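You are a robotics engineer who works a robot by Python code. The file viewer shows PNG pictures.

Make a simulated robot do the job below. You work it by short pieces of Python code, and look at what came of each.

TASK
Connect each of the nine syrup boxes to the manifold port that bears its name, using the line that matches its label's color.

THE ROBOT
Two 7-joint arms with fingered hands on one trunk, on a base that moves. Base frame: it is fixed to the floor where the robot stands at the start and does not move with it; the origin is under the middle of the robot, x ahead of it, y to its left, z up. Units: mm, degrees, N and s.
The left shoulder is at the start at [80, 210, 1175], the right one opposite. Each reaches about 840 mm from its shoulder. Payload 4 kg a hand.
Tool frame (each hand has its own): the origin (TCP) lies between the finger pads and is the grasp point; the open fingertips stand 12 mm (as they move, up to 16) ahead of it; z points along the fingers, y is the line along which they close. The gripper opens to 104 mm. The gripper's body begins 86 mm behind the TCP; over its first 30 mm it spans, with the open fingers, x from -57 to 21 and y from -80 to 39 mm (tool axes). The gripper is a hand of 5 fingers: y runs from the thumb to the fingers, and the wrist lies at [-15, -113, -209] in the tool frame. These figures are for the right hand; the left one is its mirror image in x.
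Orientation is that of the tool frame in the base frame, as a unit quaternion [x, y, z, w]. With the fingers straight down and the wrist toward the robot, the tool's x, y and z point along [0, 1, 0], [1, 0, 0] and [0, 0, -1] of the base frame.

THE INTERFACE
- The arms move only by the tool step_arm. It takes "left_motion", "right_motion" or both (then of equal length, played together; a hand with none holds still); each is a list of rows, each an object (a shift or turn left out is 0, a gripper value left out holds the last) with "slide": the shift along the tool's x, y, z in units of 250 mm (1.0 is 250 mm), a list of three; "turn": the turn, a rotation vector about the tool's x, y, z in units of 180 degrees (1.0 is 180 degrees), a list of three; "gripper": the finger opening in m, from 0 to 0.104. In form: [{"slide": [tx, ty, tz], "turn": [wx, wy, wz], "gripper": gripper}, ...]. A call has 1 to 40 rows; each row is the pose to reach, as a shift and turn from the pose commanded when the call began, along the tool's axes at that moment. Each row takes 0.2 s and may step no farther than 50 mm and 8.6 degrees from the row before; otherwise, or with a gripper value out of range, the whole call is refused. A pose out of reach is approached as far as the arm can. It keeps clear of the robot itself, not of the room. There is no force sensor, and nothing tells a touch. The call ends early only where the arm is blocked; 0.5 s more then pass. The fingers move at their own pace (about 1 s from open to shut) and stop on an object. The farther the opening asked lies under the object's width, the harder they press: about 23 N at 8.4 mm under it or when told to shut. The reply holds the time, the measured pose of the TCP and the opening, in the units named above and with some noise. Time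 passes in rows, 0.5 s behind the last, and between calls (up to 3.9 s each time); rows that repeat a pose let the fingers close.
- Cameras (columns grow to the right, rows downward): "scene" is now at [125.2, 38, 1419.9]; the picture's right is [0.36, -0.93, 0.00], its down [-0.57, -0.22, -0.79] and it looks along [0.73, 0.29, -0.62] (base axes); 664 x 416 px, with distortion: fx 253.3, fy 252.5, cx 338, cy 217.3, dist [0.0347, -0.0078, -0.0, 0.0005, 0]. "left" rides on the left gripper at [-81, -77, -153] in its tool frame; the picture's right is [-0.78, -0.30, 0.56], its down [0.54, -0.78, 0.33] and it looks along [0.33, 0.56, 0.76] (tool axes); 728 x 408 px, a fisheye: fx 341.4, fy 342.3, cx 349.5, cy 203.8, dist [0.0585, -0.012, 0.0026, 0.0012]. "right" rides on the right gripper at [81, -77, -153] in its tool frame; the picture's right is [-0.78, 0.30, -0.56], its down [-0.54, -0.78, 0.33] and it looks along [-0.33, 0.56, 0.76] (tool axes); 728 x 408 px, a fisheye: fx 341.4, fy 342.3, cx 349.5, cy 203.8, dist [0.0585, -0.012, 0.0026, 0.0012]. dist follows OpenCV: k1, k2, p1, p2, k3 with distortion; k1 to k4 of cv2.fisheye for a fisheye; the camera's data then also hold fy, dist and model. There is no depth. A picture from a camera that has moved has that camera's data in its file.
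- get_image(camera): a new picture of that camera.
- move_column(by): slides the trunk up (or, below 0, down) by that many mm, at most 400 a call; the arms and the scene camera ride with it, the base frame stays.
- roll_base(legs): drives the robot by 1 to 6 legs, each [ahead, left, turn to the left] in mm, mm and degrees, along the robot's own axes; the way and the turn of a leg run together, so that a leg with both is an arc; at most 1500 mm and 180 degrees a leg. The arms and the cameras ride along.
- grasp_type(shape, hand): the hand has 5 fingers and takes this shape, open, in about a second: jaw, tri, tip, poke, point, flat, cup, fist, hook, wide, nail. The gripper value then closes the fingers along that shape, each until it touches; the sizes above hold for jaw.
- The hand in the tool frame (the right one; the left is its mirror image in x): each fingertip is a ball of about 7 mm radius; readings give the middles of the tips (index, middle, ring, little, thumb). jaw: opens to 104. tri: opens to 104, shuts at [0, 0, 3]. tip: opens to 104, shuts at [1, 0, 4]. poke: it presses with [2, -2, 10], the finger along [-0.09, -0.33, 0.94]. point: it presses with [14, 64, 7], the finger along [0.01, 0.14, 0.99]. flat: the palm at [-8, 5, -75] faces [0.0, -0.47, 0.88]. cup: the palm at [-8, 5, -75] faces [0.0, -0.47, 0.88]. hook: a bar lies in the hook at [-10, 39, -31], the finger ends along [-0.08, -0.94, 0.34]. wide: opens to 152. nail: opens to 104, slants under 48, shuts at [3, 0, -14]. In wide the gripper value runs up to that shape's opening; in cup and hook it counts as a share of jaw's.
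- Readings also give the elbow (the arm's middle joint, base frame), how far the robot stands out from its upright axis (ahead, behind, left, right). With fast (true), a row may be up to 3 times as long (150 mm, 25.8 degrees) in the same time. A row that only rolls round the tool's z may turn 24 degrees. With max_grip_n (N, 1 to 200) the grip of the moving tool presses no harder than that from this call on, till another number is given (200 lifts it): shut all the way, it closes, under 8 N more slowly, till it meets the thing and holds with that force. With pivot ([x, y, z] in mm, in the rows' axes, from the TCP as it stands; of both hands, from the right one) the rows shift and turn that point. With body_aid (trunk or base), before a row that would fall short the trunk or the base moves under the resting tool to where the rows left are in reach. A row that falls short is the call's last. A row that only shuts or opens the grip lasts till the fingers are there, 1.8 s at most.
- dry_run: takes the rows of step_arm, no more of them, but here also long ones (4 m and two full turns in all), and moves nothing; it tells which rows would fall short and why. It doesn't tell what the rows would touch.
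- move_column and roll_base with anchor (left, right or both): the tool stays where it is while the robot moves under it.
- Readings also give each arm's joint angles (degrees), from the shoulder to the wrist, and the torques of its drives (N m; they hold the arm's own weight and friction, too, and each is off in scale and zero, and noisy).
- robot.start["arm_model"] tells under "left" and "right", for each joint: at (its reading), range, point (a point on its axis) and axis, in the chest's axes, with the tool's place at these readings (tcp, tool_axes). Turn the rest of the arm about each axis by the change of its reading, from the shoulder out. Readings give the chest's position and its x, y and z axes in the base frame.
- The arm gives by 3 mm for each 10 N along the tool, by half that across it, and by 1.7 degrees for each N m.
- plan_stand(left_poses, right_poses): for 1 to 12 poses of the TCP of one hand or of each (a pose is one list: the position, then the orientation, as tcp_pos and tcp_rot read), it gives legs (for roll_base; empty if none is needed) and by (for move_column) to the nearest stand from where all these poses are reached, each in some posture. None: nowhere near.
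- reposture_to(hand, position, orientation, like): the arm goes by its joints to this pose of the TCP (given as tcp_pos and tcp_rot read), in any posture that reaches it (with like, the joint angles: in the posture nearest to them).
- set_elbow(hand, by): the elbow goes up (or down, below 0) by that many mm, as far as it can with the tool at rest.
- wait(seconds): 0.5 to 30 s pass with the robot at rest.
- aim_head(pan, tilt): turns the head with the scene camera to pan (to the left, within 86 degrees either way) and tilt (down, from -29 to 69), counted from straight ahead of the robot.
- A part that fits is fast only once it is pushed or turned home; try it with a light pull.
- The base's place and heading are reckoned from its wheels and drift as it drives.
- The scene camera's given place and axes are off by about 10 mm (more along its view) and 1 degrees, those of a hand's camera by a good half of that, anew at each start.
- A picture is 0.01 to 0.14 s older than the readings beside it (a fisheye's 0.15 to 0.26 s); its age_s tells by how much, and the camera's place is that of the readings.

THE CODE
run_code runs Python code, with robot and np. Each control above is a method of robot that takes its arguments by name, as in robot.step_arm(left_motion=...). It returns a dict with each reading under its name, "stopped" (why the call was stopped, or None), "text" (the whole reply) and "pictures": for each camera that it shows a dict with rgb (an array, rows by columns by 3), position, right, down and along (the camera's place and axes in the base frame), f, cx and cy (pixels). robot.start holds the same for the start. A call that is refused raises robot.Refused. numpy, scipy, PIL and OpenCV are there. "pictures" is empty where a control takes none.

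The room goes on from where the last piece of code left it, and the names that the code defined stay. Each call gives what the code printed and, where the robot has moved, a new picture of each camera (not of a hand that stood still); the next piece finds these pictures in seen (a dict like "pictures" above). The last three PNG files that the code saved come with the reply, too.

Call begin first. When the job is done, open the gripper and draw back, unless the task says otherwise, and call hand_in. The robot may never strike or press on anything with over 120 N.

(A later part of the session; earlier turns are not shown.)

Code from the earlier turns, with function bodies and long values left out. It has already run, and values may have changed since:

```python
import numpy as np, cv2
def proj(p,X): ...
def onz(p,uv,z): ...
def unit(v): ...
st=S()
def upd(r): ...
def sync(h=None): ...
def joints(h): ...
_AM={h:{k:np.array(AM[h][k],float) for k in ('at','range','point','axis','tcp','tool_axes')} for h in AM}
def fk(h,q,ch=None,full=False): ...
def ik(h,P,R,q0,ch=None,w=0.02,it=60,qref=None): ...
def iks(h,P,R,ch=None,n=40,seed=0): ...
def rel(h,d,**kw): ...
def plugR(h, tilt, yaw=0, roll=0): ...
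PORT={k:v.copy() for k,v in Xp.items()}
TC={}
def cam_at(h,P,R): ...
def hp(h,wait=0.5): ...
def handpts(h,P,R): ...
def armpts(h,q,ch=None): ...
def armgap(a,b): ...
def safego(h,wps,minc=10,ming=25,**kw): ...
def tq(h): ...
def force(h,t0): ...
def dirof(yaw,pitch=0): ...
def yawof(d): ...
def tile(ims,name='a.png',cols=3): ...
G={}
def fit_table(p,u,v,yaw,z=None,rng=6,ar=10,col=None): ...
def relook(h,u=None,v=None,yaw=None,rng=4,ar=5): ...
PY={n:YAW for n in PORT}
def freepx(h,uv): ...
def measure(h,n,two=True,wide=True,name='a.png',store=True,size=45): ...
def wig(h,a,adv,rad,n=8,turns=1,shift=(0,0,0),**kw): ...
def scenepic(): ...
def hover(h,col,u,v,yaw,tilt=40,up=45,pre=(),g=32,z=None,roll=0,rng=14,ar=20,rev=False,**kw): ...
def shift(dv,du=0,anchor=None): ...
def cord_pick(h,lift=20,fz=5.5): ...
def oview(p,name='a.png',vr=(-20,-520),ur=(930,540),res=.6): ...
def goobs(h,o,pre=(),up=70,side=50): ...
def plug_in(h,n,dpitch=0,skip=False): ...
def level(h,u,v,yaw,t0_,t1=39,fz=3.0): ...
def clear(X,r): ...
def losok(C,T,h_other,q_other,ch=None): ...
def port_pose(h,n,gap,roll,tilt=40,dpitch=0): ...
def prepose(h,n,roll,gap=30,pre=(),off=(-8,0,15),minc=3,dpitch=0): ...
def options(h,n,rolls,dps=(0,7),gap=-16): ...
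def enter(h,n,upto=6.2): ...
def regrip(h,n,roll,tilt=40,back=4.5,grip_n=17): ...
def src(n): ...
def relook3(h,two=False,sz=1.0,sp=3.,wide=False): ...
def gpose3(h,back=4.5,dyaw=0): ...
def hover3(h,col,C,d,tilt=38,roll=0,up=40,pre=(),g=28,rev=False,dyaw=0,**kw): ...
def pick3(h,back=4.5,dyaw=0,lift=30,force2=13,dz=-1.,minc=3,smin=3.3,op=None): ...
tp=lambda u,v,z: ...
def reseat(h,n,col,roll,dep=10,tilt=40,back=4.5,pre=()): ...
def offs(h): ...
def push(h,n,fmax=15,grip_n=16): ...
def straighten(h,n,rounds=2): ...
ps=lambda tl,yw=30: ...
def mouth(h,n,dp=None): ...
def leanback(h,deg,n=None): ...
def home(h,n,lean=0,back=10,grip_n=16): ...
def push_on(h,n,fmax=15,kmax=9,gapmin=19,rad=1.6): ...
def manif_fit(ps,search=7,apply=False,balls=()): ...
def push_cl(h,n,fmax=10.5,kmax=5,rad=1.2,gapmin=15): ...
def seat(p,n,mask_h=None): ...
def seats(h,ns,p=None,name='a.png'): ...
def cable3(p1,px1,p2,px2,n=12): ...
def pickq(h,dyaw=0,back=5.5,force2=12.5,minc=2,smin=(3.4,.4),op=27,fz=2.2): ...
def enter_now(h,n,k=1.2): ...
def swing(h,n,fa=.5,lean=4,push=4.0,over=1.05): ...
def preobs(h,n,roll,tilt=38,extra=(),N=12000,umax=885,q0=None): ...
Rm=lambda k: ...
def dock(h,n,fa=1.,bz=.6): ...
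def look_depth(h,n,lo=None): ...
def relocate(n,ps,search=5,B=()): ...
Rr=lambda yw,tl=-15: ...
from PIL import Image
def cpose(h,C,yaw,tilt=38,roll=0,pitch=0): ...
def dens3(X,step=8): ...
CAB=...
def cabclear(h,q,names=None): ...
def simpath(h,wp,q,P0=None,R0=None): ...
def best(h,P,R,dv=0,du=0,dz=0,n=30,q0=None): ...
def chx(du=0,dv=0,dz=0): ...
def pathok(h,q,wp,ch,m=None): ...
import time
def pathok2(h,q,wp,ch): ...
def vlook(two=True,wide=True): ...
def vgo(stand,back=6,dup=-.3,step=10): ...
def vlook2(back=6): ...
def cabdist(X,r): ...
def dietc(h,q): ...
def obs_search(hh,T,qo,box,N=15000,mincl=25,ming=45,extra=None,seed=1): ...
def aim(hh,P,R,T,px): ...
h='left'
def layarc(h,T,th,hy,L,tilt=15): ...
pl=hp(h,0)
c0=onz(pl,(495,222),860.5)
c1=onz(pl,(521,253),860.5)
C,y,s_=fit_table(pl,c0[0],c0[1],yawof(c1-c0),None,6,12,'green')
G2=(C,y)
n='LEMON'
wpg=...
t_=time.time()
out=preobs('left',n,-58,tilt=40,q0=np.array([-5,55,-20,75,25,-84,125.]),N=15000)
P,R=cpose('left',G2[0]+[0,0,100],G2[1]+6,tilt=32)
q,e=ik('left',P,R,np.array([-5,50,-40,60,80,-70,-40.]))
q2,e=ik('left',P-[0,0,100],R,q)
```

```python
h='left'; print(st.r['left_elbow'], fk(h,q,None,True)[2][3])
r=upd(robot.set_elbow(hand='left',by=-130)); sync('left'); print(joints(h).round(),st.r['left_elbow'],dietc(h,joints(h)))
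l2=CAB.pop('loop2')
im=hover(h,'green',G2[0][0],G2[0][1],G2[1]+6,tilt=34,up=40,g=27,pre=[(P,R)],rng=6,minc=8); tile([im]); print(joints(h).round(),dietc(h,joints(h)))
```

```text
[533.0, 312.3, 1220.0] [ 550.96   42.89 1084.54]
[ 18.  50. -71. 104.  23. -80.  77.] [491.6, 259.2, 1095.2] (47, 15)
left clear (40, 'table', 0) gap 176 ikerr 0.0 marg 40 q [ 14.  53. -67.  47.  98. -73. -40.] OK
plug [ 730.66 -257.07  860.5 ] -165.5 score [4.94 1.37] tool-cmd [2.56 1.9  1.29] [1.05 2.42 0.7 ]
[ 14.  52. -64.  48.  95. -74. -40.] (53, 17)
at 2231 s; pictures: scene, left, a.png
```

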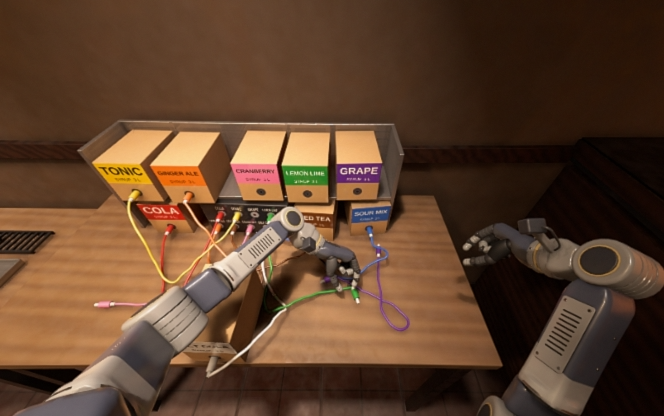

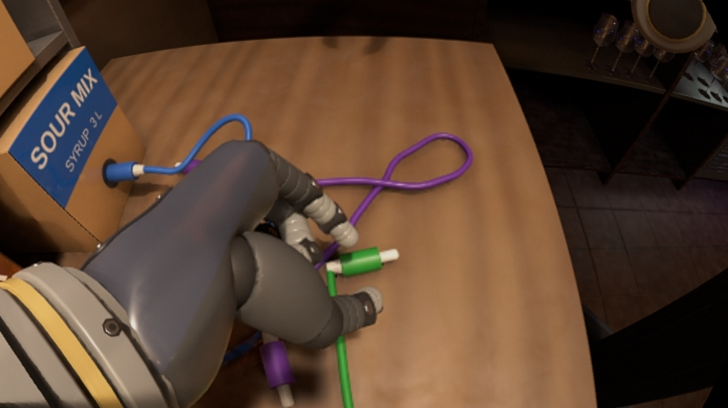

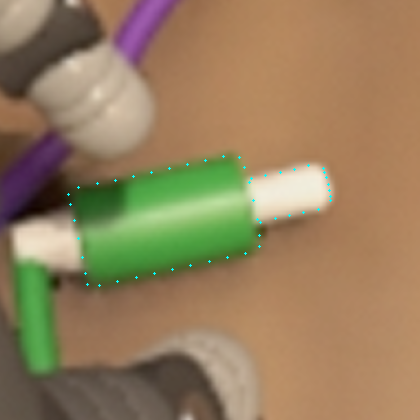

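```python
o=out[1]; Po,Ro=o[1]+[0,-15,5],o[2]
safego('right',[(Po+[-30,-260,30],Ro)],minc=20,g=0); g=G[h]
relook(h); ok=pickq(h,dyaw=3,back=5,force2=11.5,op=25); print(ok)
if ok:
    P,R=st.cmd[h]; P1,R1=port_pose(h,n,16,-58,tilt=40)
    wp=[(P+[0,0,35],R),cpose(h,(760,-220,960),-105,tilt=36,roll=-15),cpose(h,(845,-165,1020),-42,tilt=39,roll=-38),(P1+[-12,0,0],R1),(P1,R1)]
    ok=safego(h,wp,minc=3,step=25,astep=8); print(offs(h))
    if ok: safego('right',[(Po,Ro)],minc=15,step=48); measure(h,n)
```

```text
right clear (117, 'table', 2) gap 171 ikerr 0.0 marg 5 q [  23.   37.    7.   73.   41. -110.   68.] OK
plug [ 730.61 -257.07  860.5 ] -165.5 score [4.86 1.37] tool-cmd [2.55 1.91 1.28] [1.05 2.42 0.6 ]
plug [ 729.9  -257.73  860.5 ] -166.1 score [4.71 1.36] tool-cmd [ 0.82 -0.76  1.22] [-0.24 -0.38  0.28]
plug [ 730.  -258.1  860.5] -165.7 score [4.87 1.35] tool-cmd [ 1.64 -0.96  2.98] [-0.12 -0.71  2.92]
F [ 1.43  0.21 -3.97] tips above axis 0.3 back 5.7 Ct [-4.58 -0.03  6.96]
gaps 27.2 {'out': 0.9, 'back': 5.6, 'skew': 0.8, 'gap': 26.4, 'mid': np.float64(-55.8)}
True
left clear (20, 'table', 0) gap 152 ikerr 0.3 marg 26 q [ 23.  54. -50.  74.  42. -81. 145.] OK
{'out': 0.7, 'back': 5.1, 'skew': -2.2, 'gap': 25.6, 'mid': np.float64(-57.6)}
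right clear (87, 'GRAPE', 13) gap 65 ikerr 0.0 marg 7 q [ -8.  31.  -1.  75.  37. -83.  93.] OK
 reg left 4 seen [-0.6 -1.4  0.7 -0.2  0.   0.2]; reg right 4 seen [ 1.   1.6  0.   0.  -0.1  0.1];
tip-port [-18.27  -2.36   2.78] yaw/pitch -3.5 5.6 score [4.37, 4.29] Ct [-3.73 -2.77  7.86] dt [-0.82 -0.15  0.56] w 14.7
at 2256 s; pictures: scene, right, left, a.png
```

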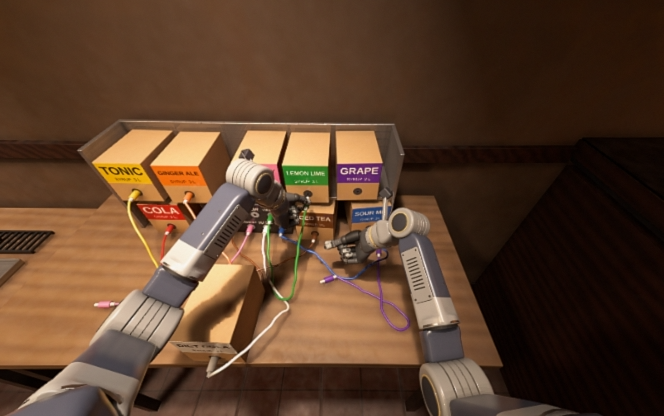

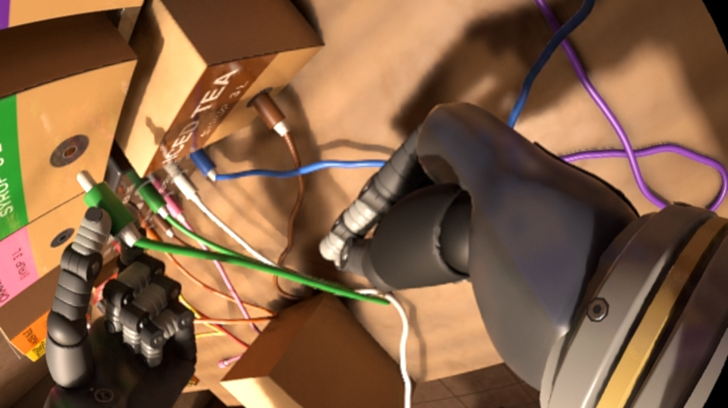

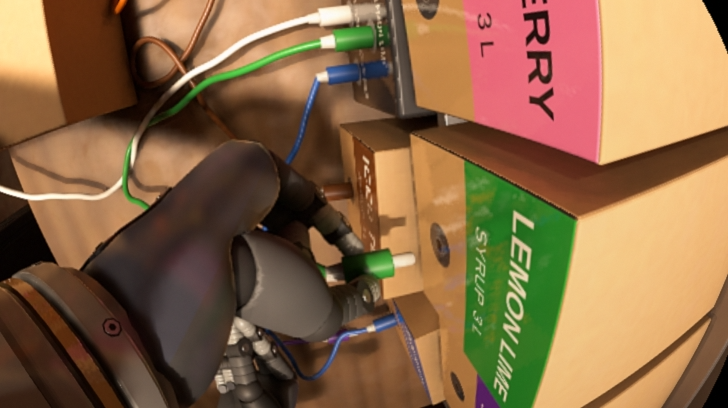

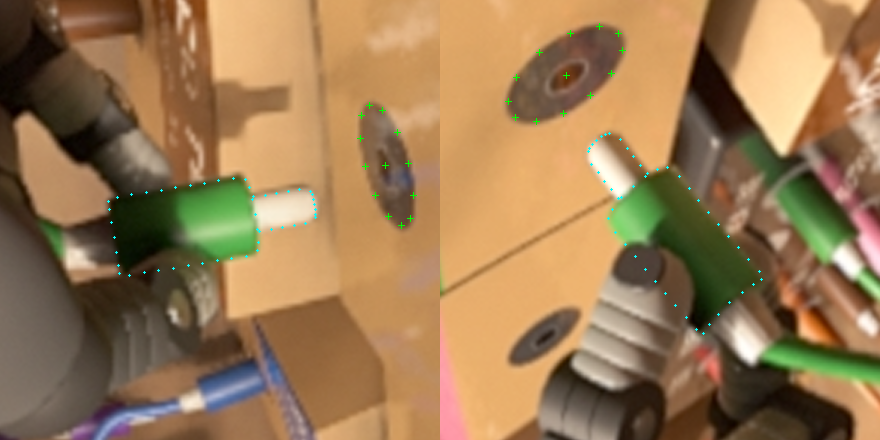

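```python
ok=dock(h,n); print(ok)
if ok: print(home(h,n,grip_n=13))
```

```text
turn share 1.0 final clearance (13.970648337760394, 'LEMON', 0) 70
 reg left 3 seen [-0.3 -1.2  1.4 -0.3 -0.1  0.1]; reg right 4 seen [ 0.5  1.6 -0.1  0.1  0.   0.1];
tip-port [-4.9  -1.18  0.73] yaw/pitch -1.6 0.4 score [4.08, 4.22] Ct [-4.12 -2.58  6.68] dt [-0.8  -0.18  0.57] w 14.7
enter [ 2.25  0.03 -0.48]
enter2 [ 6.83  0.26 -0.4 ]
 reg left 2 TARGET NOT SEEN [-0.6  0.2  1.7  0.  -0.   0.1]; reg right 5 seen [1.1 1.8 0.5 0.1 0.  0.1];
tip-port [-0.57  1.14 -1.56] yaw/pitch 0.5 -1.4 score [4.22, 4.27] Ct [-1.92 -0.9   5.28] dt [-0.82 -0.13  0.56] w 9.2
not in the mouth
False
at 2269 s; pictures: scene, left, a.png
```

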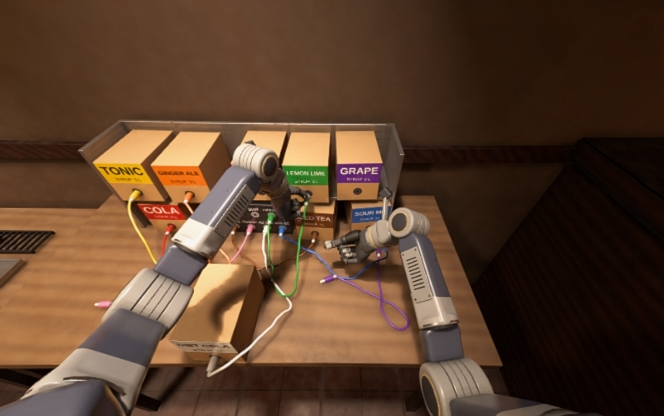

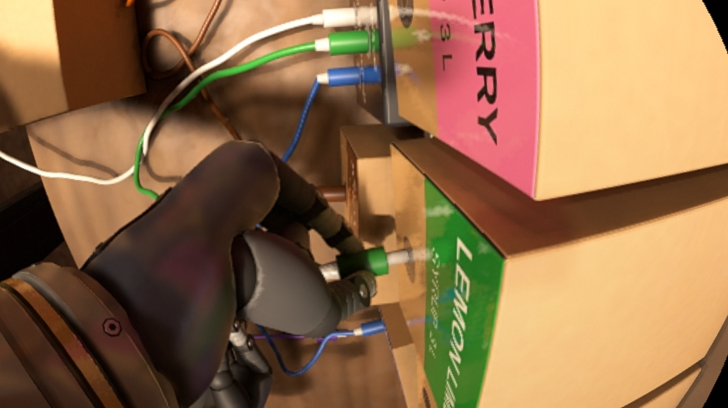

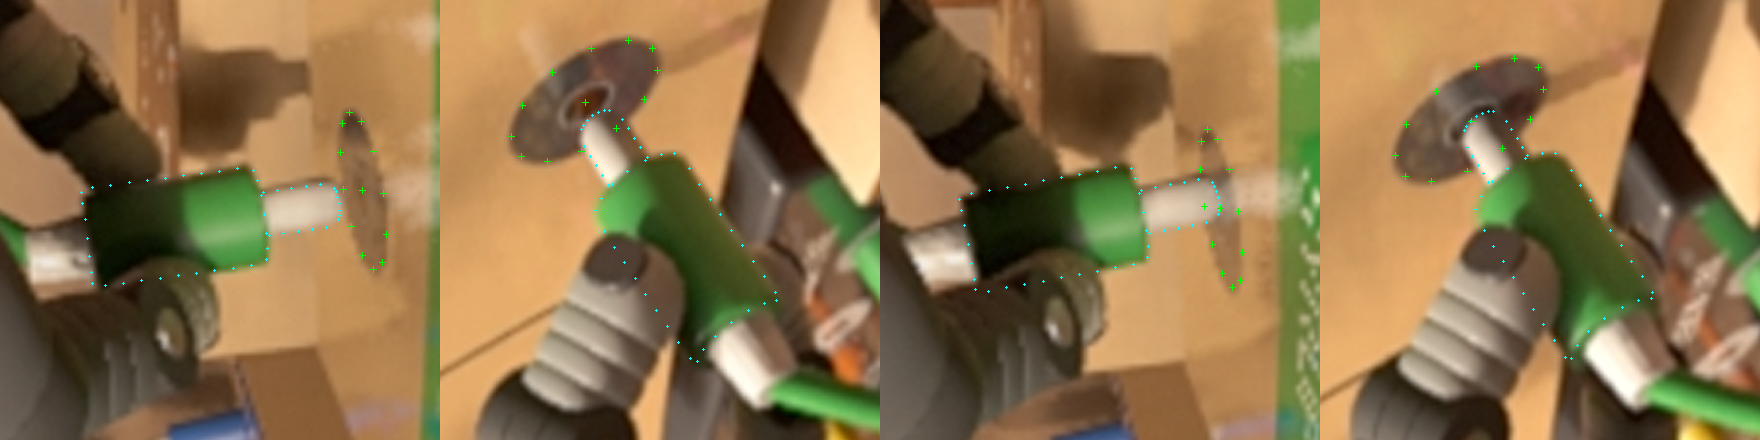

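```python
a=dirof(PY[n]); ev=np.cross([0,0,1],a); ez=np.array([0,0,1.]); e=g['e'].copy()
rel(h,-a*6.5); rel(h,-ev*e[1]*1.1+ez*(.5-e[2])); measure(h,n,wide=False,size=36,name=None); e=g['e']-[0,0,.5]; ims=list(g['ims'])
if np.hypot(*e[1:])<2.2 and e[0]<-.5:
    rel(h,a*(-e[0]-1.5)-(ev*e[1]+ez*e[2])*1.0); g['t0']=tq(h); wig(h,a,5,.8,n=6); F=force(h,g['t0']); print('enter',F)
    if F@a<2.5: wig(h,a,2,.9,n=6); print(force(h,g['t0']))
    measure(h,n,wide=False,size=36,name=None); ims+=g['ims']; g['dep']=g['e'][0]
tile(ims,cols=4); print(offs(h))
if g['e'][0]>2.5 and np.hypot(*g['ea'])<5: print(home(h,n,grip_n=13))
```

```text
reg left 2 TARGET NOT SEEN [-0.3 -0.6  1.4  0.1  0.   0.1]; reg right 5 seen [0.2 2.2 0.5 0.2 0.2 0.2];
tip-port [-3.8   1.17 -1.43] yaw/pitch 2.7 -6.2 score [4.08, 4.33] Ct [-2.96 -1.08  6.77] dt [-0.82 -0.04  0.58] w 9.1
{'out': 1.8, 'back': 3.2, 'skew': -1.1, 'gap': 23.8, 'mid': np.float64(-58.1)}
at 2275 s; pictures: scene, left, a.png
```

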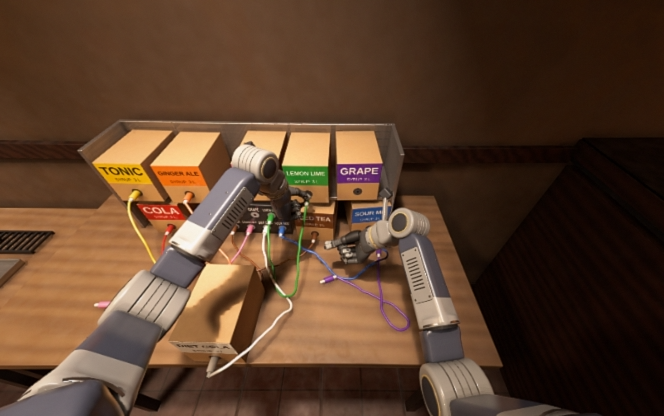

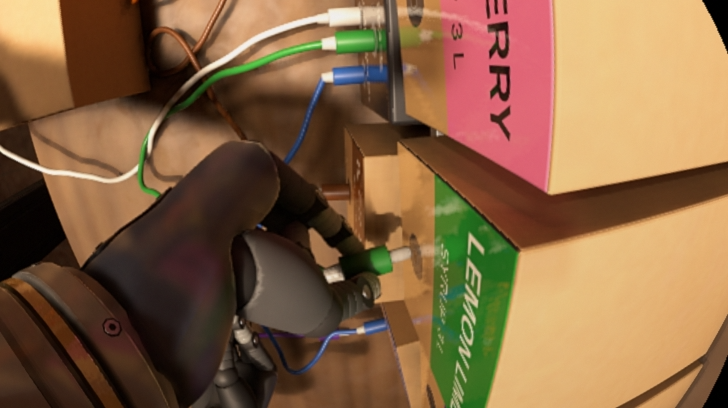

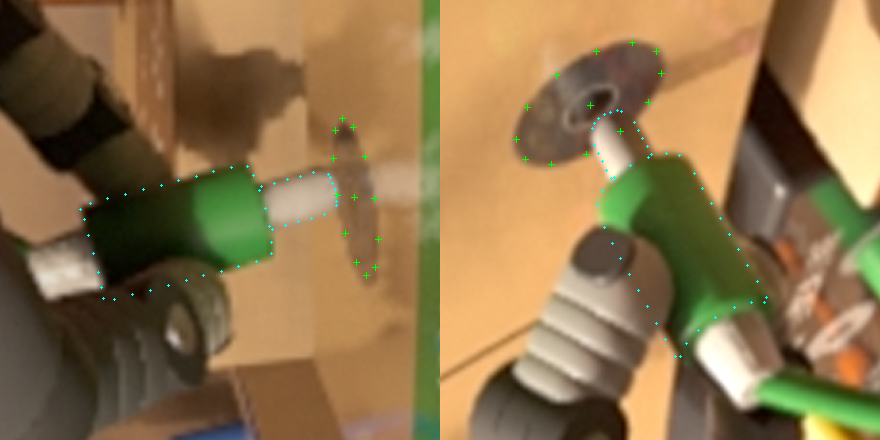

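```python
e=g['e']-[0,0,.4]
rel(h,-(ev*e[1]+ez*e[2])*1.1); measure(h,n,wide=False,size=36,name=None); e=g['e']-[0,0,.4]; ims=list(g['ims'])
if np.hypot(*e[1:])<2.2 and e[0]<-.5:
    rel(h,a*(-e[0]-1.5)-(ev*e[1]+ez*e[2])*1.0); g['t0']=tq(h); wig(h,a,4.5,.7,n=6); F=force(h,g['t0']); print('enter',F)
    measure(h,n,wide=False,size=36,name=None); ims+=g['ims']; g['dep']=g['e'][0]
tile(ims,cols=4); print(offs(h))
```

```text
reg left 2 TARGET NOT SEEN [-1.1  0.   0.2  0.  -0.   0.1]; reg right 4 seen [1.2 1.6 0.4 0.1 0.1 0.1];
tip-port [-3.5  -1.03  1.78] yaw/pitch 1.2 -3.1 score [4.15, 4.23] Ct [-2.79 -1.76  6.6 ] dt [-0.82 -0.1   0.57] w 9.0
enter [ 0.75 -0.11 -0.01]
 reg left 1 TARGET NOT SEEN [-0.8  0.5 -0.1 -0.  -0.   0. ]; reg right 5 seen [1.4 1.9 0.4 0.1 0.  0.1];
tip-port [ 2.27 -0.18  0.89] yaw/pitch 1.3 -2.4 score [4.46, 4.16] Ct [-2.03 -1.05  7.61] dt [-0.82 -0.11  0.56] w 11.2
{'out': 3.0, 'back': 3.1, 'skew': -3.9, 'gap': 24.5, 'mid': np.float64(-58.1)}
at 2285 s; pictures: scene, left, a.png
```

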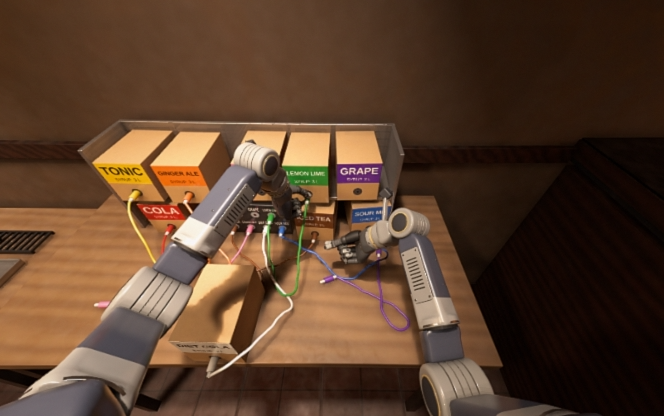

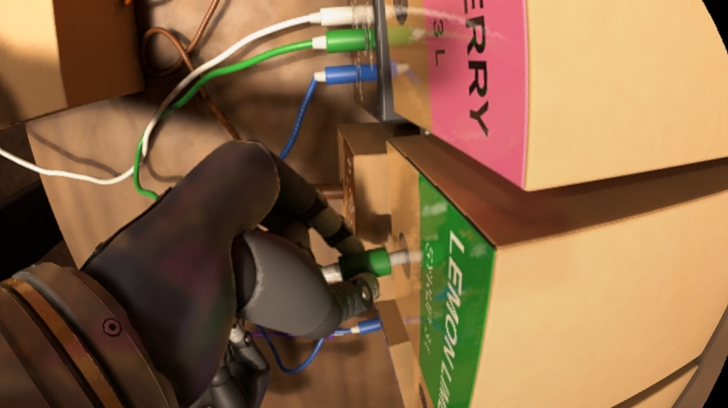

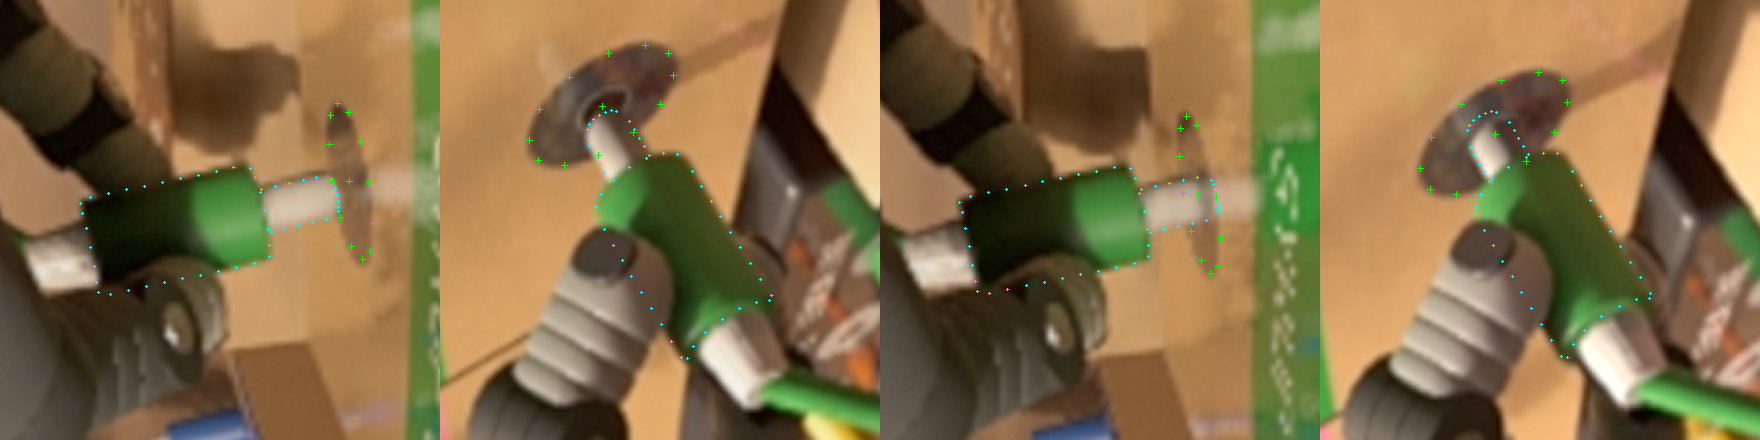

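```python
print(home(h,n,lean=6,grip_n=12))
```

```text
[ 3.14 -0.22  0.37] (4.0, 34.3, 5.0)
leaned (4.9, 38.1, 5.4) 24.4
clearance (13.267974871403567, 'LEMON', 0)
0 [ 2.3 -0.8  0.2] (6.3, 39.2, 6.8) 22.6 -0.3
1 [ 4.5 -1.3  0.1] (7.6, 38.2, 8.8) 22.0 -0.3
2 [ 8.3 -1.   1.6] (8.6, 38.6, 10.1) 21.1 -0.6
reg: no ports
3 [10.1 -0.8  0.2] (10.8, 39.6, 13.2) 23.4 -2.1
4 [ 6.4 -0.1  2.1] (12.6, 27.9, 14.9) 22.4 -1.3
seat [ 8.97 -0.7   3.53]
pull [-4.37  1.46  3.03] depth (13.2, 21.4, 14.0)
free depth (12.8, 30.5, 3.5)
True
at 2322 s; pictures: scene, left, a.png
```

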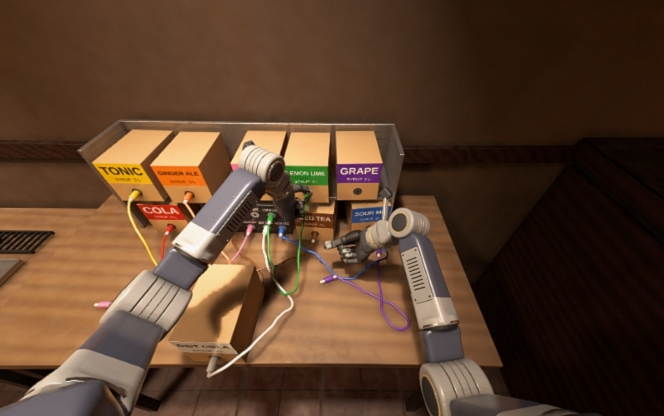

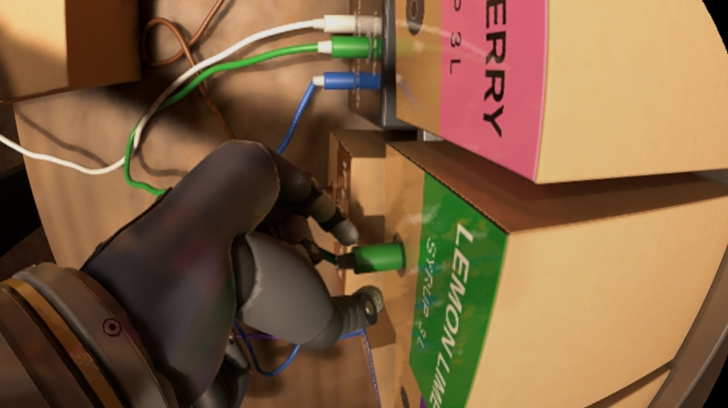

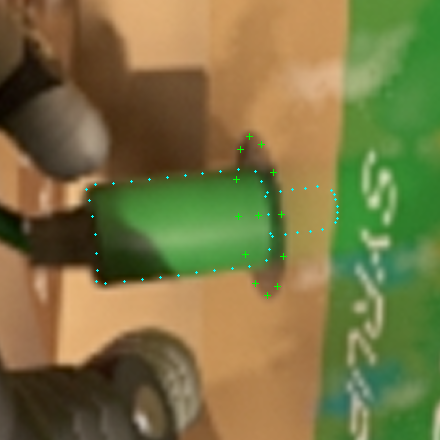

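```python
P,R=st.cmd[h]
safego(h,[(P-R[:,2]*24+[0,0,4],R),(P-R[:,2]*50+[-5,0,25],R)],minc=5,step=10)
pr=hp('right',0); seats('right',['LEMON','mLEMON','ICED'],p=pr); Image.fromarray(pr['rgb']).resize((1456,816),Image.LANCZOS).save('r.png')
```

```text
left clear (18, 'LEMON', 1) gap 82 ikerr 0.2 marg 16 q [ 25.  61. -48.  80.  44. -93. 156.] OK
LEMON front (13.0, 25.6) rear (12.0, 4.4) True
mLEMON front (12.0, 20.4) rear (11.75, 4.7) True
ICED front (15.0, 32.4) rear (12.25, 4.5) True
at 2327 s; pictures: scene, left, a.png, r.png
```

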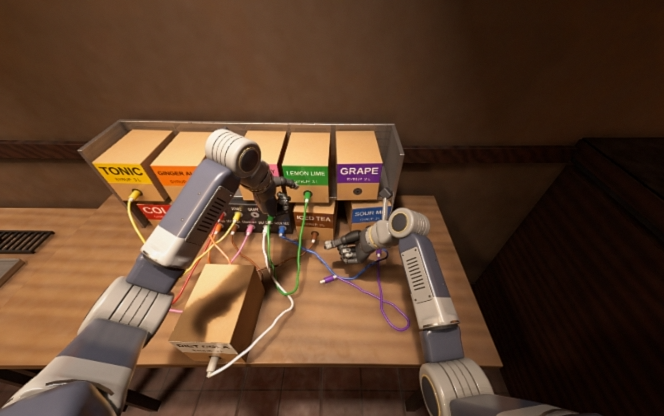

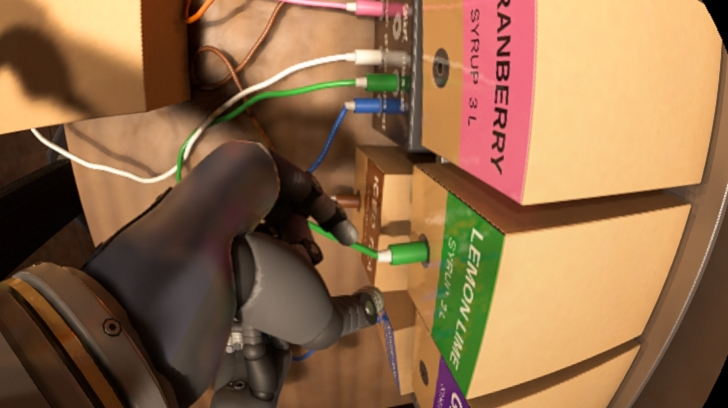

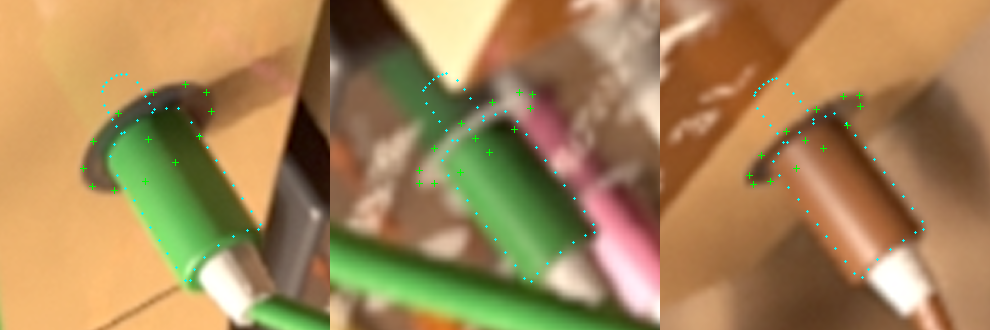

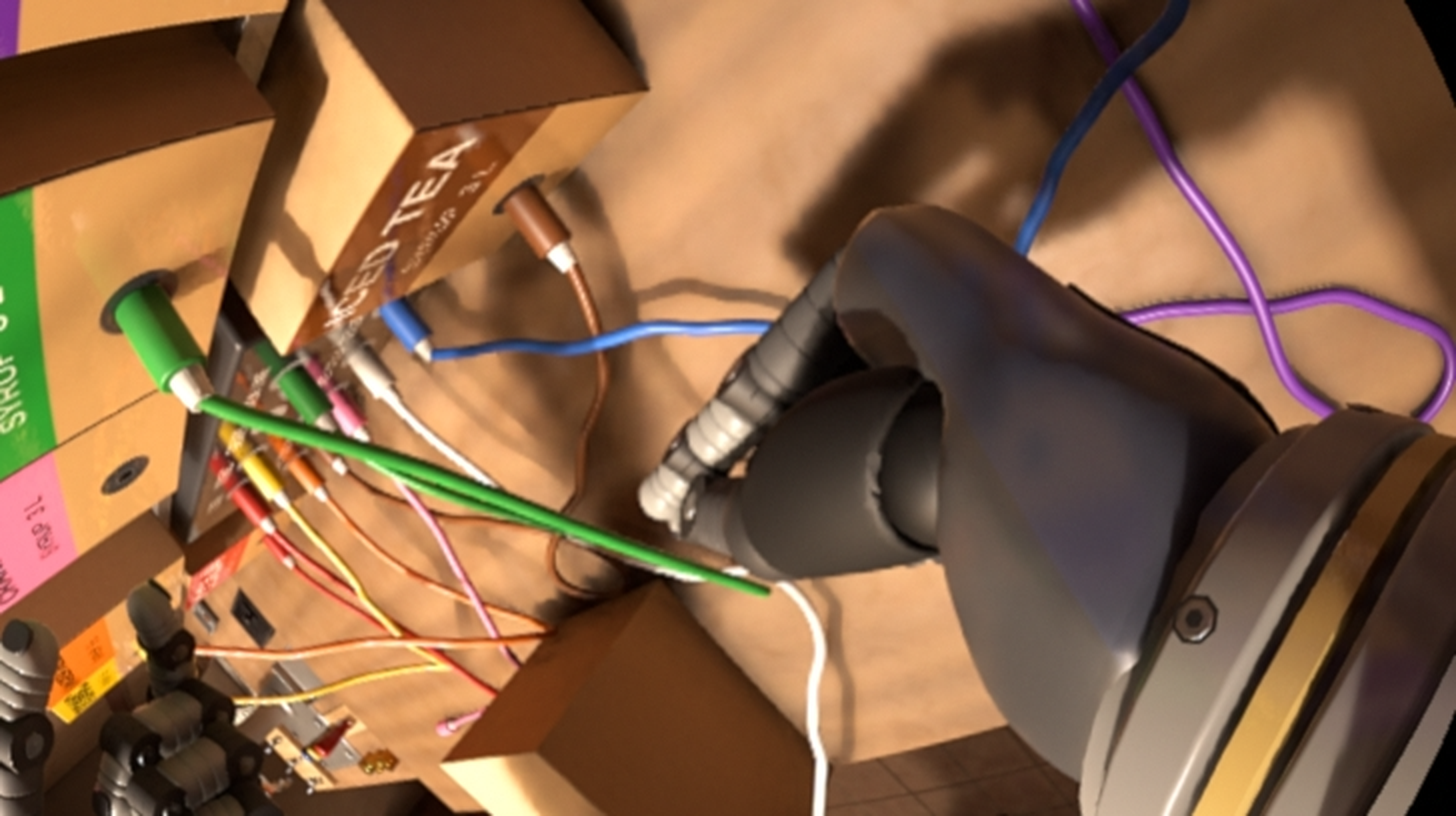

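```python
CAB['loop2']=dens3([(955,-125,1040),(918,-123,1040),(860,-105,990),(790,-80,930),(725,-55,880),(730,-25,875)])
safego('left',[cpose('left',(790,20,1130),-25,tilt=38,roll=-35)],minc=15)
P,R=st.cmd['right']; safego('right',[(P+[-40,-60,60],R),cpose('right',(740,-400,1090),70,tilt=32)],minc=20,g=27)
shift(345)
h='right'; n='mGRAPE'
safego(h,[cpose(h,(770,-200,1000),105,tilt=36)],minc=20)
pr=hp(h); C,y,s_=fit_table(pr,776,-180,110,None,14,20,'purple'); print(C,y,s_); P2=(C,y)
wpp=[cpose(h,C+[0,0,35],y,tilt=36),cpose(h,(785,-165,975),100,tilt=36),cpose(h,(795,-85,1030),75,tilt=37,roll=5),cpose(h,(860,25,1015),30,tilt=38,roll=10),cpose(h,(915,56,955),0,tilt=38,roll=10),cpose(h,PORT[n]-dirof(PY[n])*20,PY[n],tilt=38,roll=10)]
q=simpath(h,[cpose(h,C,y,tilt=36)]+wpp,joints(h))
out=preobs(h,n,10,tilt=38,q0=q,N=20000)
```

```text
left clear (64, 'LEMON', 1) gap 123 ikerr 0.0 marg 14 q [  53.   58.  -52.  106.   50. -101.  115.] OK
right clear (97, 'GRAPE', 13) gap 212 ikerr 0.0 marg 10 q [ 20.  24.  -8. 119.  23. -98.  31.] OK
rereg [14, 9, 13] [0.33 3.91 0.38] res 0.2
chest [ 262.32  146.11 1293.1 ]
right clear (108, 'diet', 1) gap 405 ikerr 0.0 marg 13 q [  39.   42.   -2.   65.   53. -102.  -27.] OK
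[ 777.76 -181.67  860.5 ] 110.80033805726683 (np.float64(3.9453182629809946), np.float32(0.77617794))
[ 778. -184.  863.] [ 36.  40.  -3.  40.  52. -87. -49.] 0.0 (0, 'table', 0) (4.0, 'blue', 6)
[ 778. -184.  898.] [ 36.  40.  -3.  48.  52. -91. -44.] 0.3 (11, 'table', 0) (10.8, 'blue', 0)
[ 785. -167.  978.] [ 34.  36.  -2.  70.  50. -94. -23.] 0.0 (48, 'table', 0) (40.4, 'blue', 0)
[ 795.  -87. 1033.] [ 23.  26.  -4.  98.  33. -88.  19.] 0.0 (87, 'diet', 1) (41.9, 'loop2', 0)
[ 858.   24. 1018.] [ -6.  29. -13.  92. -16. -83.  91.] 0.0 (45, 'diet', 16) (41.1, 'loop2', 2)
[913.  56. 958.] [-20.  44. -13.  56. -33. -86. 134.] 0.0 (26, 'diet', 15) (21.3, 'green', 2)
[951.  55. 947.] [-22.  54. -12.  36. -33. -80. 142.] 0.0 (1, 'manif', 1) (3.6, 'green', 2)
20 [-22.  47. -12.  48. -34. -86. 141.] 0.1 (33.33573865366779, 'diet', 8)
-16 [-22.  55. -12.  34. -33. -80. 142.] 0.1 (15.410690207891548, 'manif', 0)
576 P [721. 225. 950.] cam [ 805.  357. 1063.] q [ 48.  29. -52.  74.  76. -89.  64.] 50 table 110
582 P [755. 204. 992.] cam [ 848.  348. 1083.] q [ 37.  35. -44.  66.  85. -90.  67.] 47 diet 53
588 P [753. 196. 973.] cam [ 811.  353. 1068.] q [ 43.  26. -47.  72.  82. -79.  60.] 39 diet 71
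at 2339 s; pictures: scene, right, left
```

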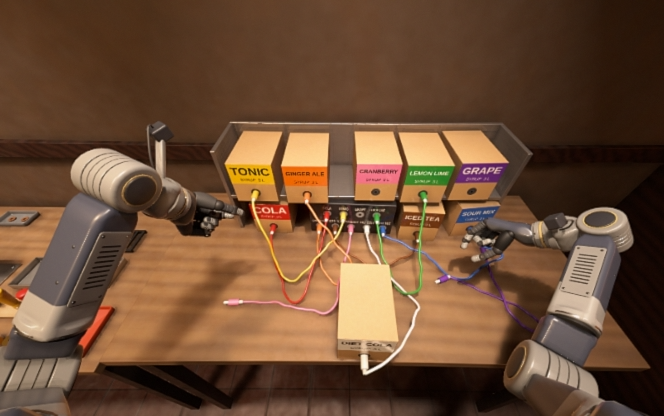

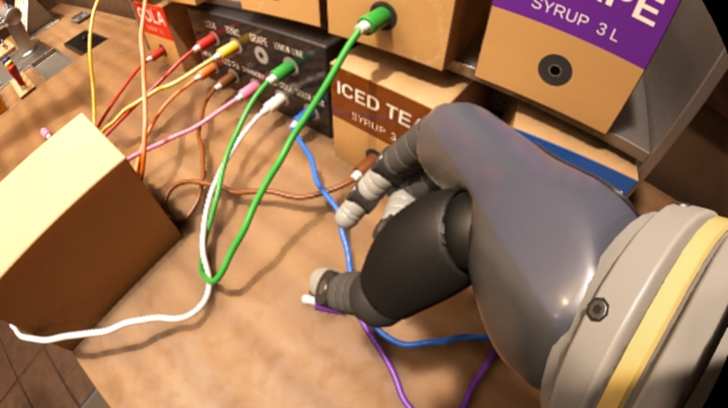

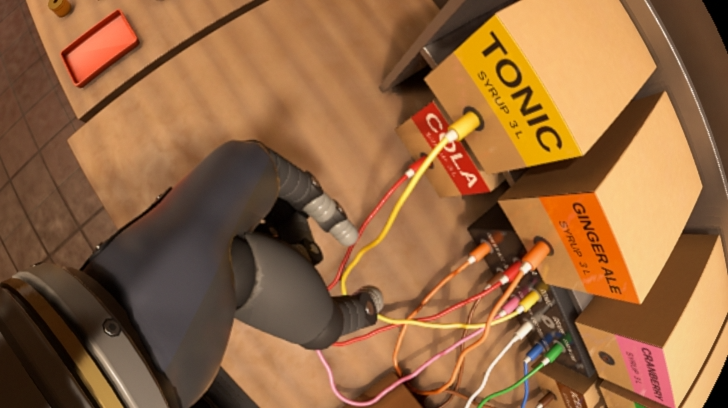

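```python
o=out[1]; Po,Ro=o[1],o[2]
safego('left',[(Po+[-10,60,60],Ro),(Po,Ro)],minc=20,g=0)
r=upd(robot.set_elbow(hand='right',by=50)); sync('right'); print(joints('right').round())
im=hover(h,'purple',P2[0][0],P2[0][1],P2[1],tilt=37,up=40,g=26,rng=6,minc=8); tile([im])
pl=hp('left',0); Image.fromarray(pl['rgb']).resize((1456,816),Image.LANCZOS).save('l.png'); print(proj(pl,PORT[n])*2)
```

```text
left clear (47, 'diet', 0) gap 378 ikerr 0.0 marg 16 q [ 39.  37. -50.  66.  88. -88.  67.] OK
[ 66.  53. -57.  66.  89. -81. -20.]
right clear (40, 'table', 0) gap 370 ikerr 0.0 marg 35 q [ 60.  49. -58.  47.  91. -79. -40.] OK
plug [ 777.77 -182.13  860.5 ] 111.3 score [5.46 1.4 ] tool-cmd [ 3.61  1.23 -1.75] [ 3.23  0.99 -3.2 ]
[1048.15   19.59]
at 2347 s; pictures: scene, right, left, a.png, l.png
```

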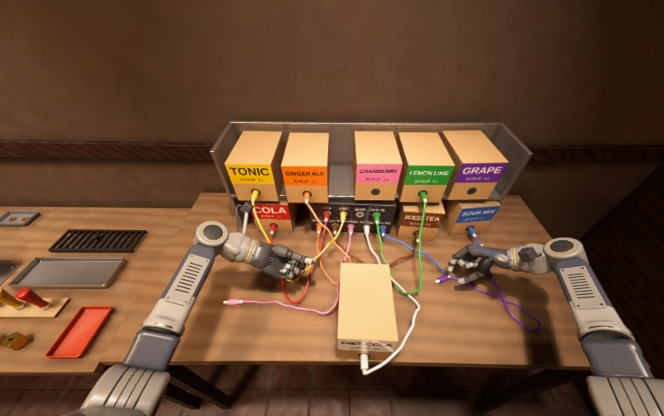

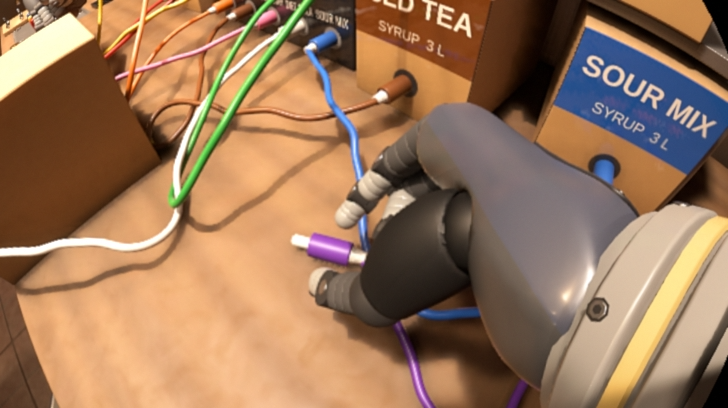

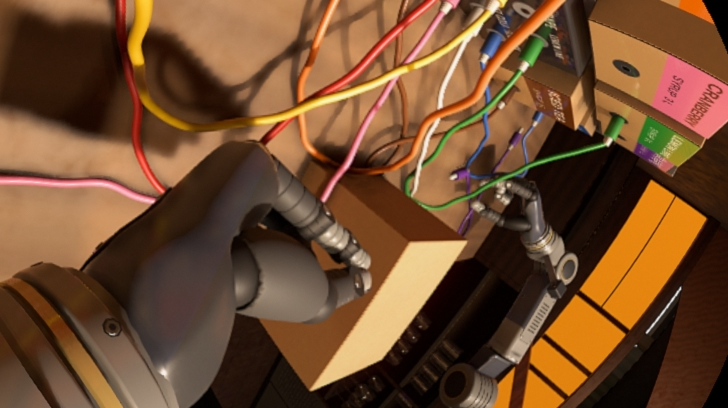

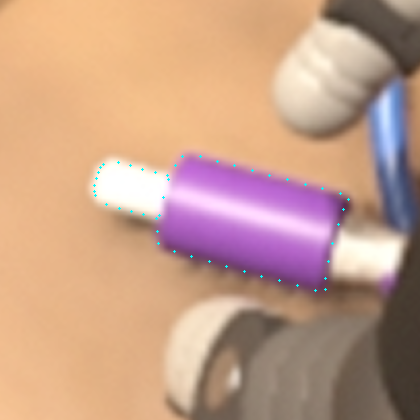

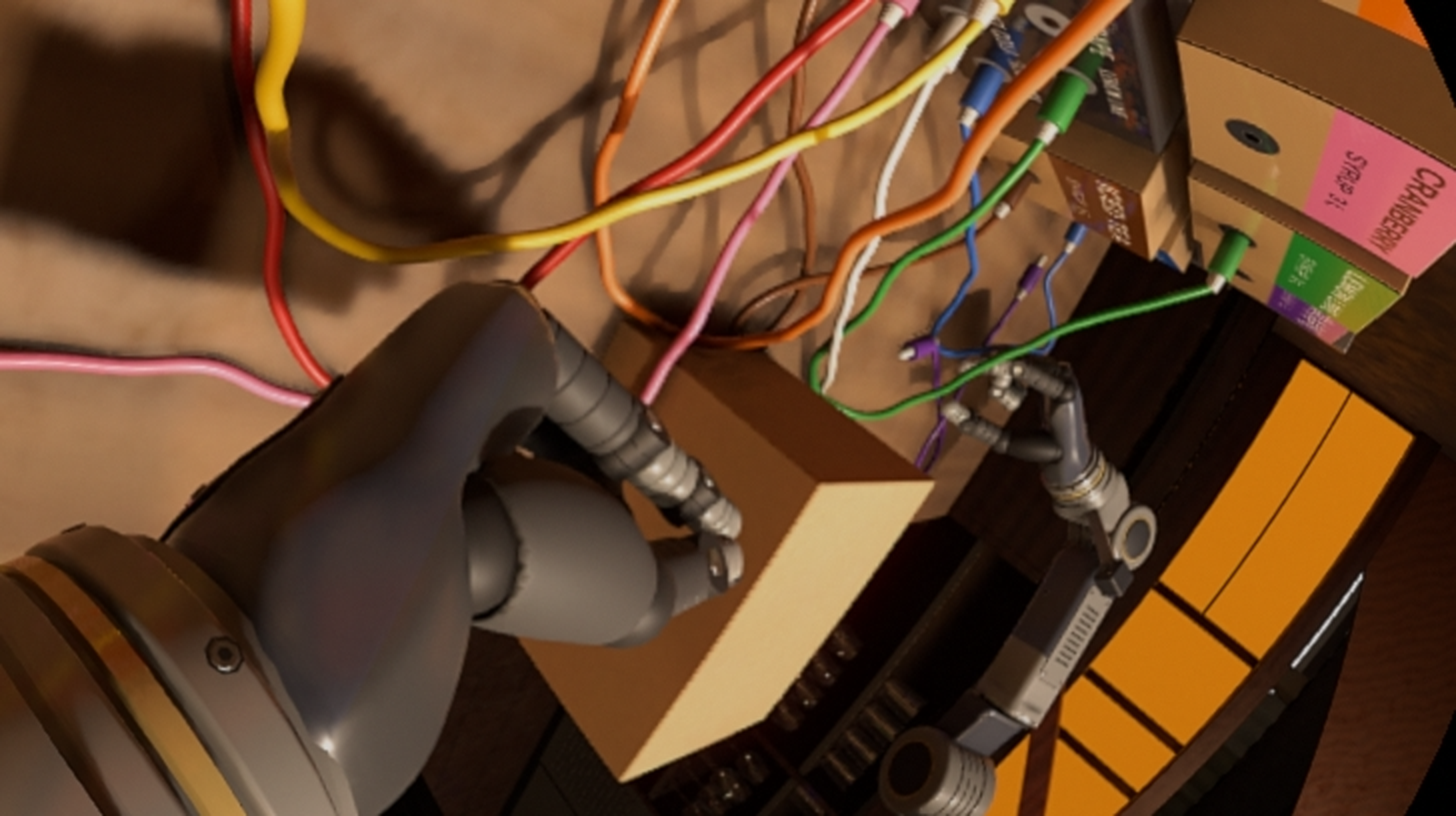

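```python
pr=hp('right',0)
ol=np.array([(1115,0),(1030,75),(975,145),(945,200),(875,228),(840,275),(822,320),(770,342)])/2
p=scenepic(); os_=np.array([(307,199),(310,210),(317,221),(324,238),(331,252),(338,262)])
Image.fromarray(p['rgb'][180:300,280:440]).resize((1280,960),Image.LANCZOS).save('s.png')
print(cable3(pl,ol,p,os_,10).round())
print(np.array([proj(pl,x) for x in CAB['loop'][::4]]).round()*2)
```

```text
[[ 916.  210. 1031.    0.]
 [ 906.  206. 1025.    0.]
 [ 898.  198. 1016.    0.]
 [ 887.  191. 1009.    0.]
 [ 874.  185. 1004.    0.]
 [ 861.  179.  998.    0.]
 [ 850.  172.  982.    0.]
 [ 833.  164.  973.    0.]
 [ 815.  155.  969.    0.]
 [ 793.  134.  940.    0.]]
[[1164.  -50.]
 [1042.   34.]
 [ 940.  108.]
 [ 870.  166.]
 [ 830.  208.]
 [ 798.  242.]
 [ 772.  270.]
 [ 752.  294.]
 [ 714.  302.]
 [ 664.  292.]
 [ 616.  270.]
 [ 594.  222.]
 [ 598.  150.]
 [ 614.   76.]
 [ 662.    6.]
 [ 714.  -64.]]
at 2347 s; pictures: s.png
```

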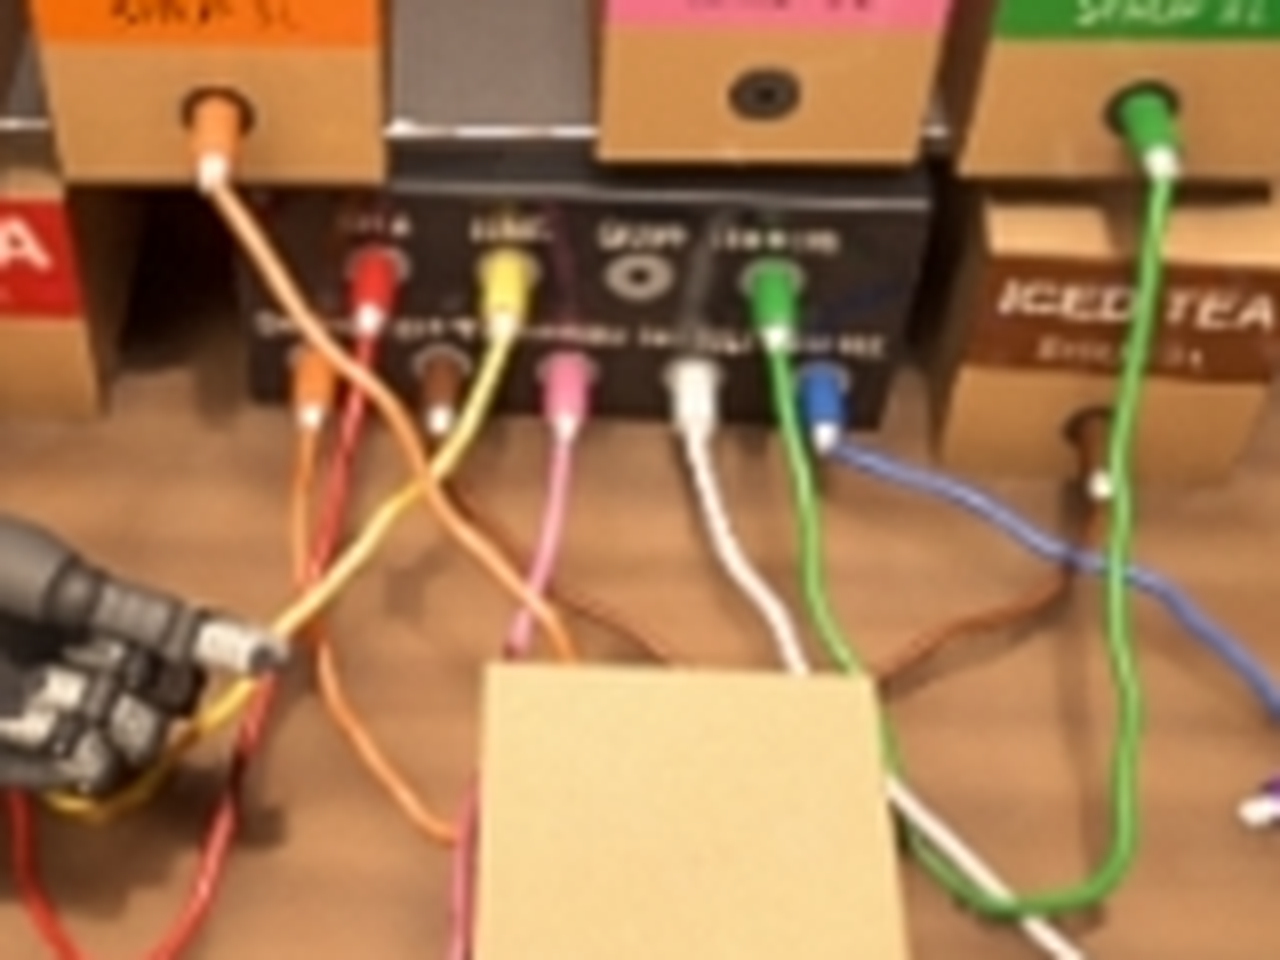

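```python
CAB['loop']=dens3([(960,218,1040),(924,219,1040),(898,198,1016),(861,179,998),(833,160,965),(800,125,925),(775,100,885),(770,130,862),(800,175,856),(860,190,860),(930,190,884)],4)
def obs2(hh,n,qos,box,N=20000,mincab=16,ming=35,los=14,skip=(),seed=1):
    oth='left' if hh=='right' else 'right'; sg=1 if hh=='right' else -1; a=dirof(PY[n]); T=PORT[n]-a*18; qo=qos[0]
    Bs=[armpts(oth,q) for q in qos]; rng=np.random.default_rng(seed); cands=[]; Po,Ro=fk(oth,qo); d0=unit(T-cam_at(oth,Po,Ro)['position'])
    Cc_=np.concatenate([v for k,v in CAB.items() if k not in skip])
    def losd(c,t):
        w=t-c; L=np.linalg.norm(w); s=np.clip((Cc_-c)@w/L**2,0.05,1); return (np.linalg.norm(Cc_-c-s[:,None]*w,axis=1)-3).min()
    for _ in range(N):
        Cc=np.array([rng.uniform(*b) for b in box])
        if min(losd(Cc,PORT[n]-a*t) for t in (0,15,30))<los: continue
        for k in range(4):
            R=plugR(hh,rng.uniform(20,115),sg*rng.uniform(0,140),sg*rng.uniform(-50,80)); P=Cc-R@TC[hh]['position']; uv=proj(TC[hh],R.T@(T-P))
            if not (freepx(hh,uv) and 45<uv[1]<360 and 60<uv[0]<660): continue
            Hh=handpts(hh,P,R)
            if clear(*Hh)[0]<22 or cabdist(*Hh)<mincab or min(armgap(Hh,B) for B in Bs)<ming: continue
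            dd=unit(T-Cc); cands.append((np.linalg.norm(T-Cc)/np.linalg.norm(np.cross(dd,d0))/(.55+.45*np.hypot(dd[1],dd[2])),P,R,Cc))
    cands.sort(key=lambda c:c[0]); out=[]; m=_AM[hh]; q0=joints(hh)
    for c in cands[:300]:
        if not losok(c[3],T,oth,qo): continue
        q,e=ik(hh,c[1],c[2],q0,qref=q0,it=40)
        if e>1: continue
        A=armpts(hh,q); cl=clear(*A); gp=min(armgap(A,B) for B in Bs); marg=np.minimum(q-m['range'][:,0],m['range'][:,1]-q).min()
        if cl[0]<20 or gp<ming or marg<10 or abs(q[5])<12: continue
        out.append((c[0]+np.abs(q-q0).sum()*.2,c[1],c[2],q,c[3],cl,gp))
    out.sort(key=lambda o:o[0]); print(len(cands),len(out))
    for o in out[:5]: print(round(o[0]),'P',o[1].round(),'cam',o[4].round(),'q',o[3].round(),round(o[5][0]),o[5][1],round(o[6]),proj(cam_at(hh,o[1],o[2]),PORT[n]).round())
    return out
qos=[]
for gap in (45,20):
    qq,e=ik('right',*cpose('right',PORT[n]-dirof(PY[n])*gap,PY[n],tilt=38,roll=14),np.array([-10,55,-45,45,0,-75,150.])); qos.append(qq)
out=obs2('left',n,qos,((740,930),(180,400),(990,1200)),N=15000,los=9)
```

```text
773 281
430 P [752. 221. 951.] cam [ 848.  364. 1039.] q [ 42.  36. -52.  64.  84. -88.  74.] 47 table 105 [619.  74.]
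457 P [756. 200. 961.] cam [ 826.  359. 1048.] q [ 44.  28. -50.  71.  82. -81.  73.] 45 diet 88 [562.  70.]
471 P [832. 202. 996.] cam [ 877.  371. 1079.] q [ 36.  37. -47.  66.  84. -73.  86.] 74 TONIC 48 [488. 150.]
481 P [721. 235. 932.] cam [ 804.  370. 1043.] q [ 51.  27. -55.  76.  72. -88.  73.] 31 table 137 [647.  71.]
490 P [803. 200. 988.] cam [ 907.  298. 1119.] q [ 28.  53. -53.  55.  82. -89.  72.] 33 GINGER 52 [560.  55.]
at 2347 s; pictures: none, as the robot has not moved
```

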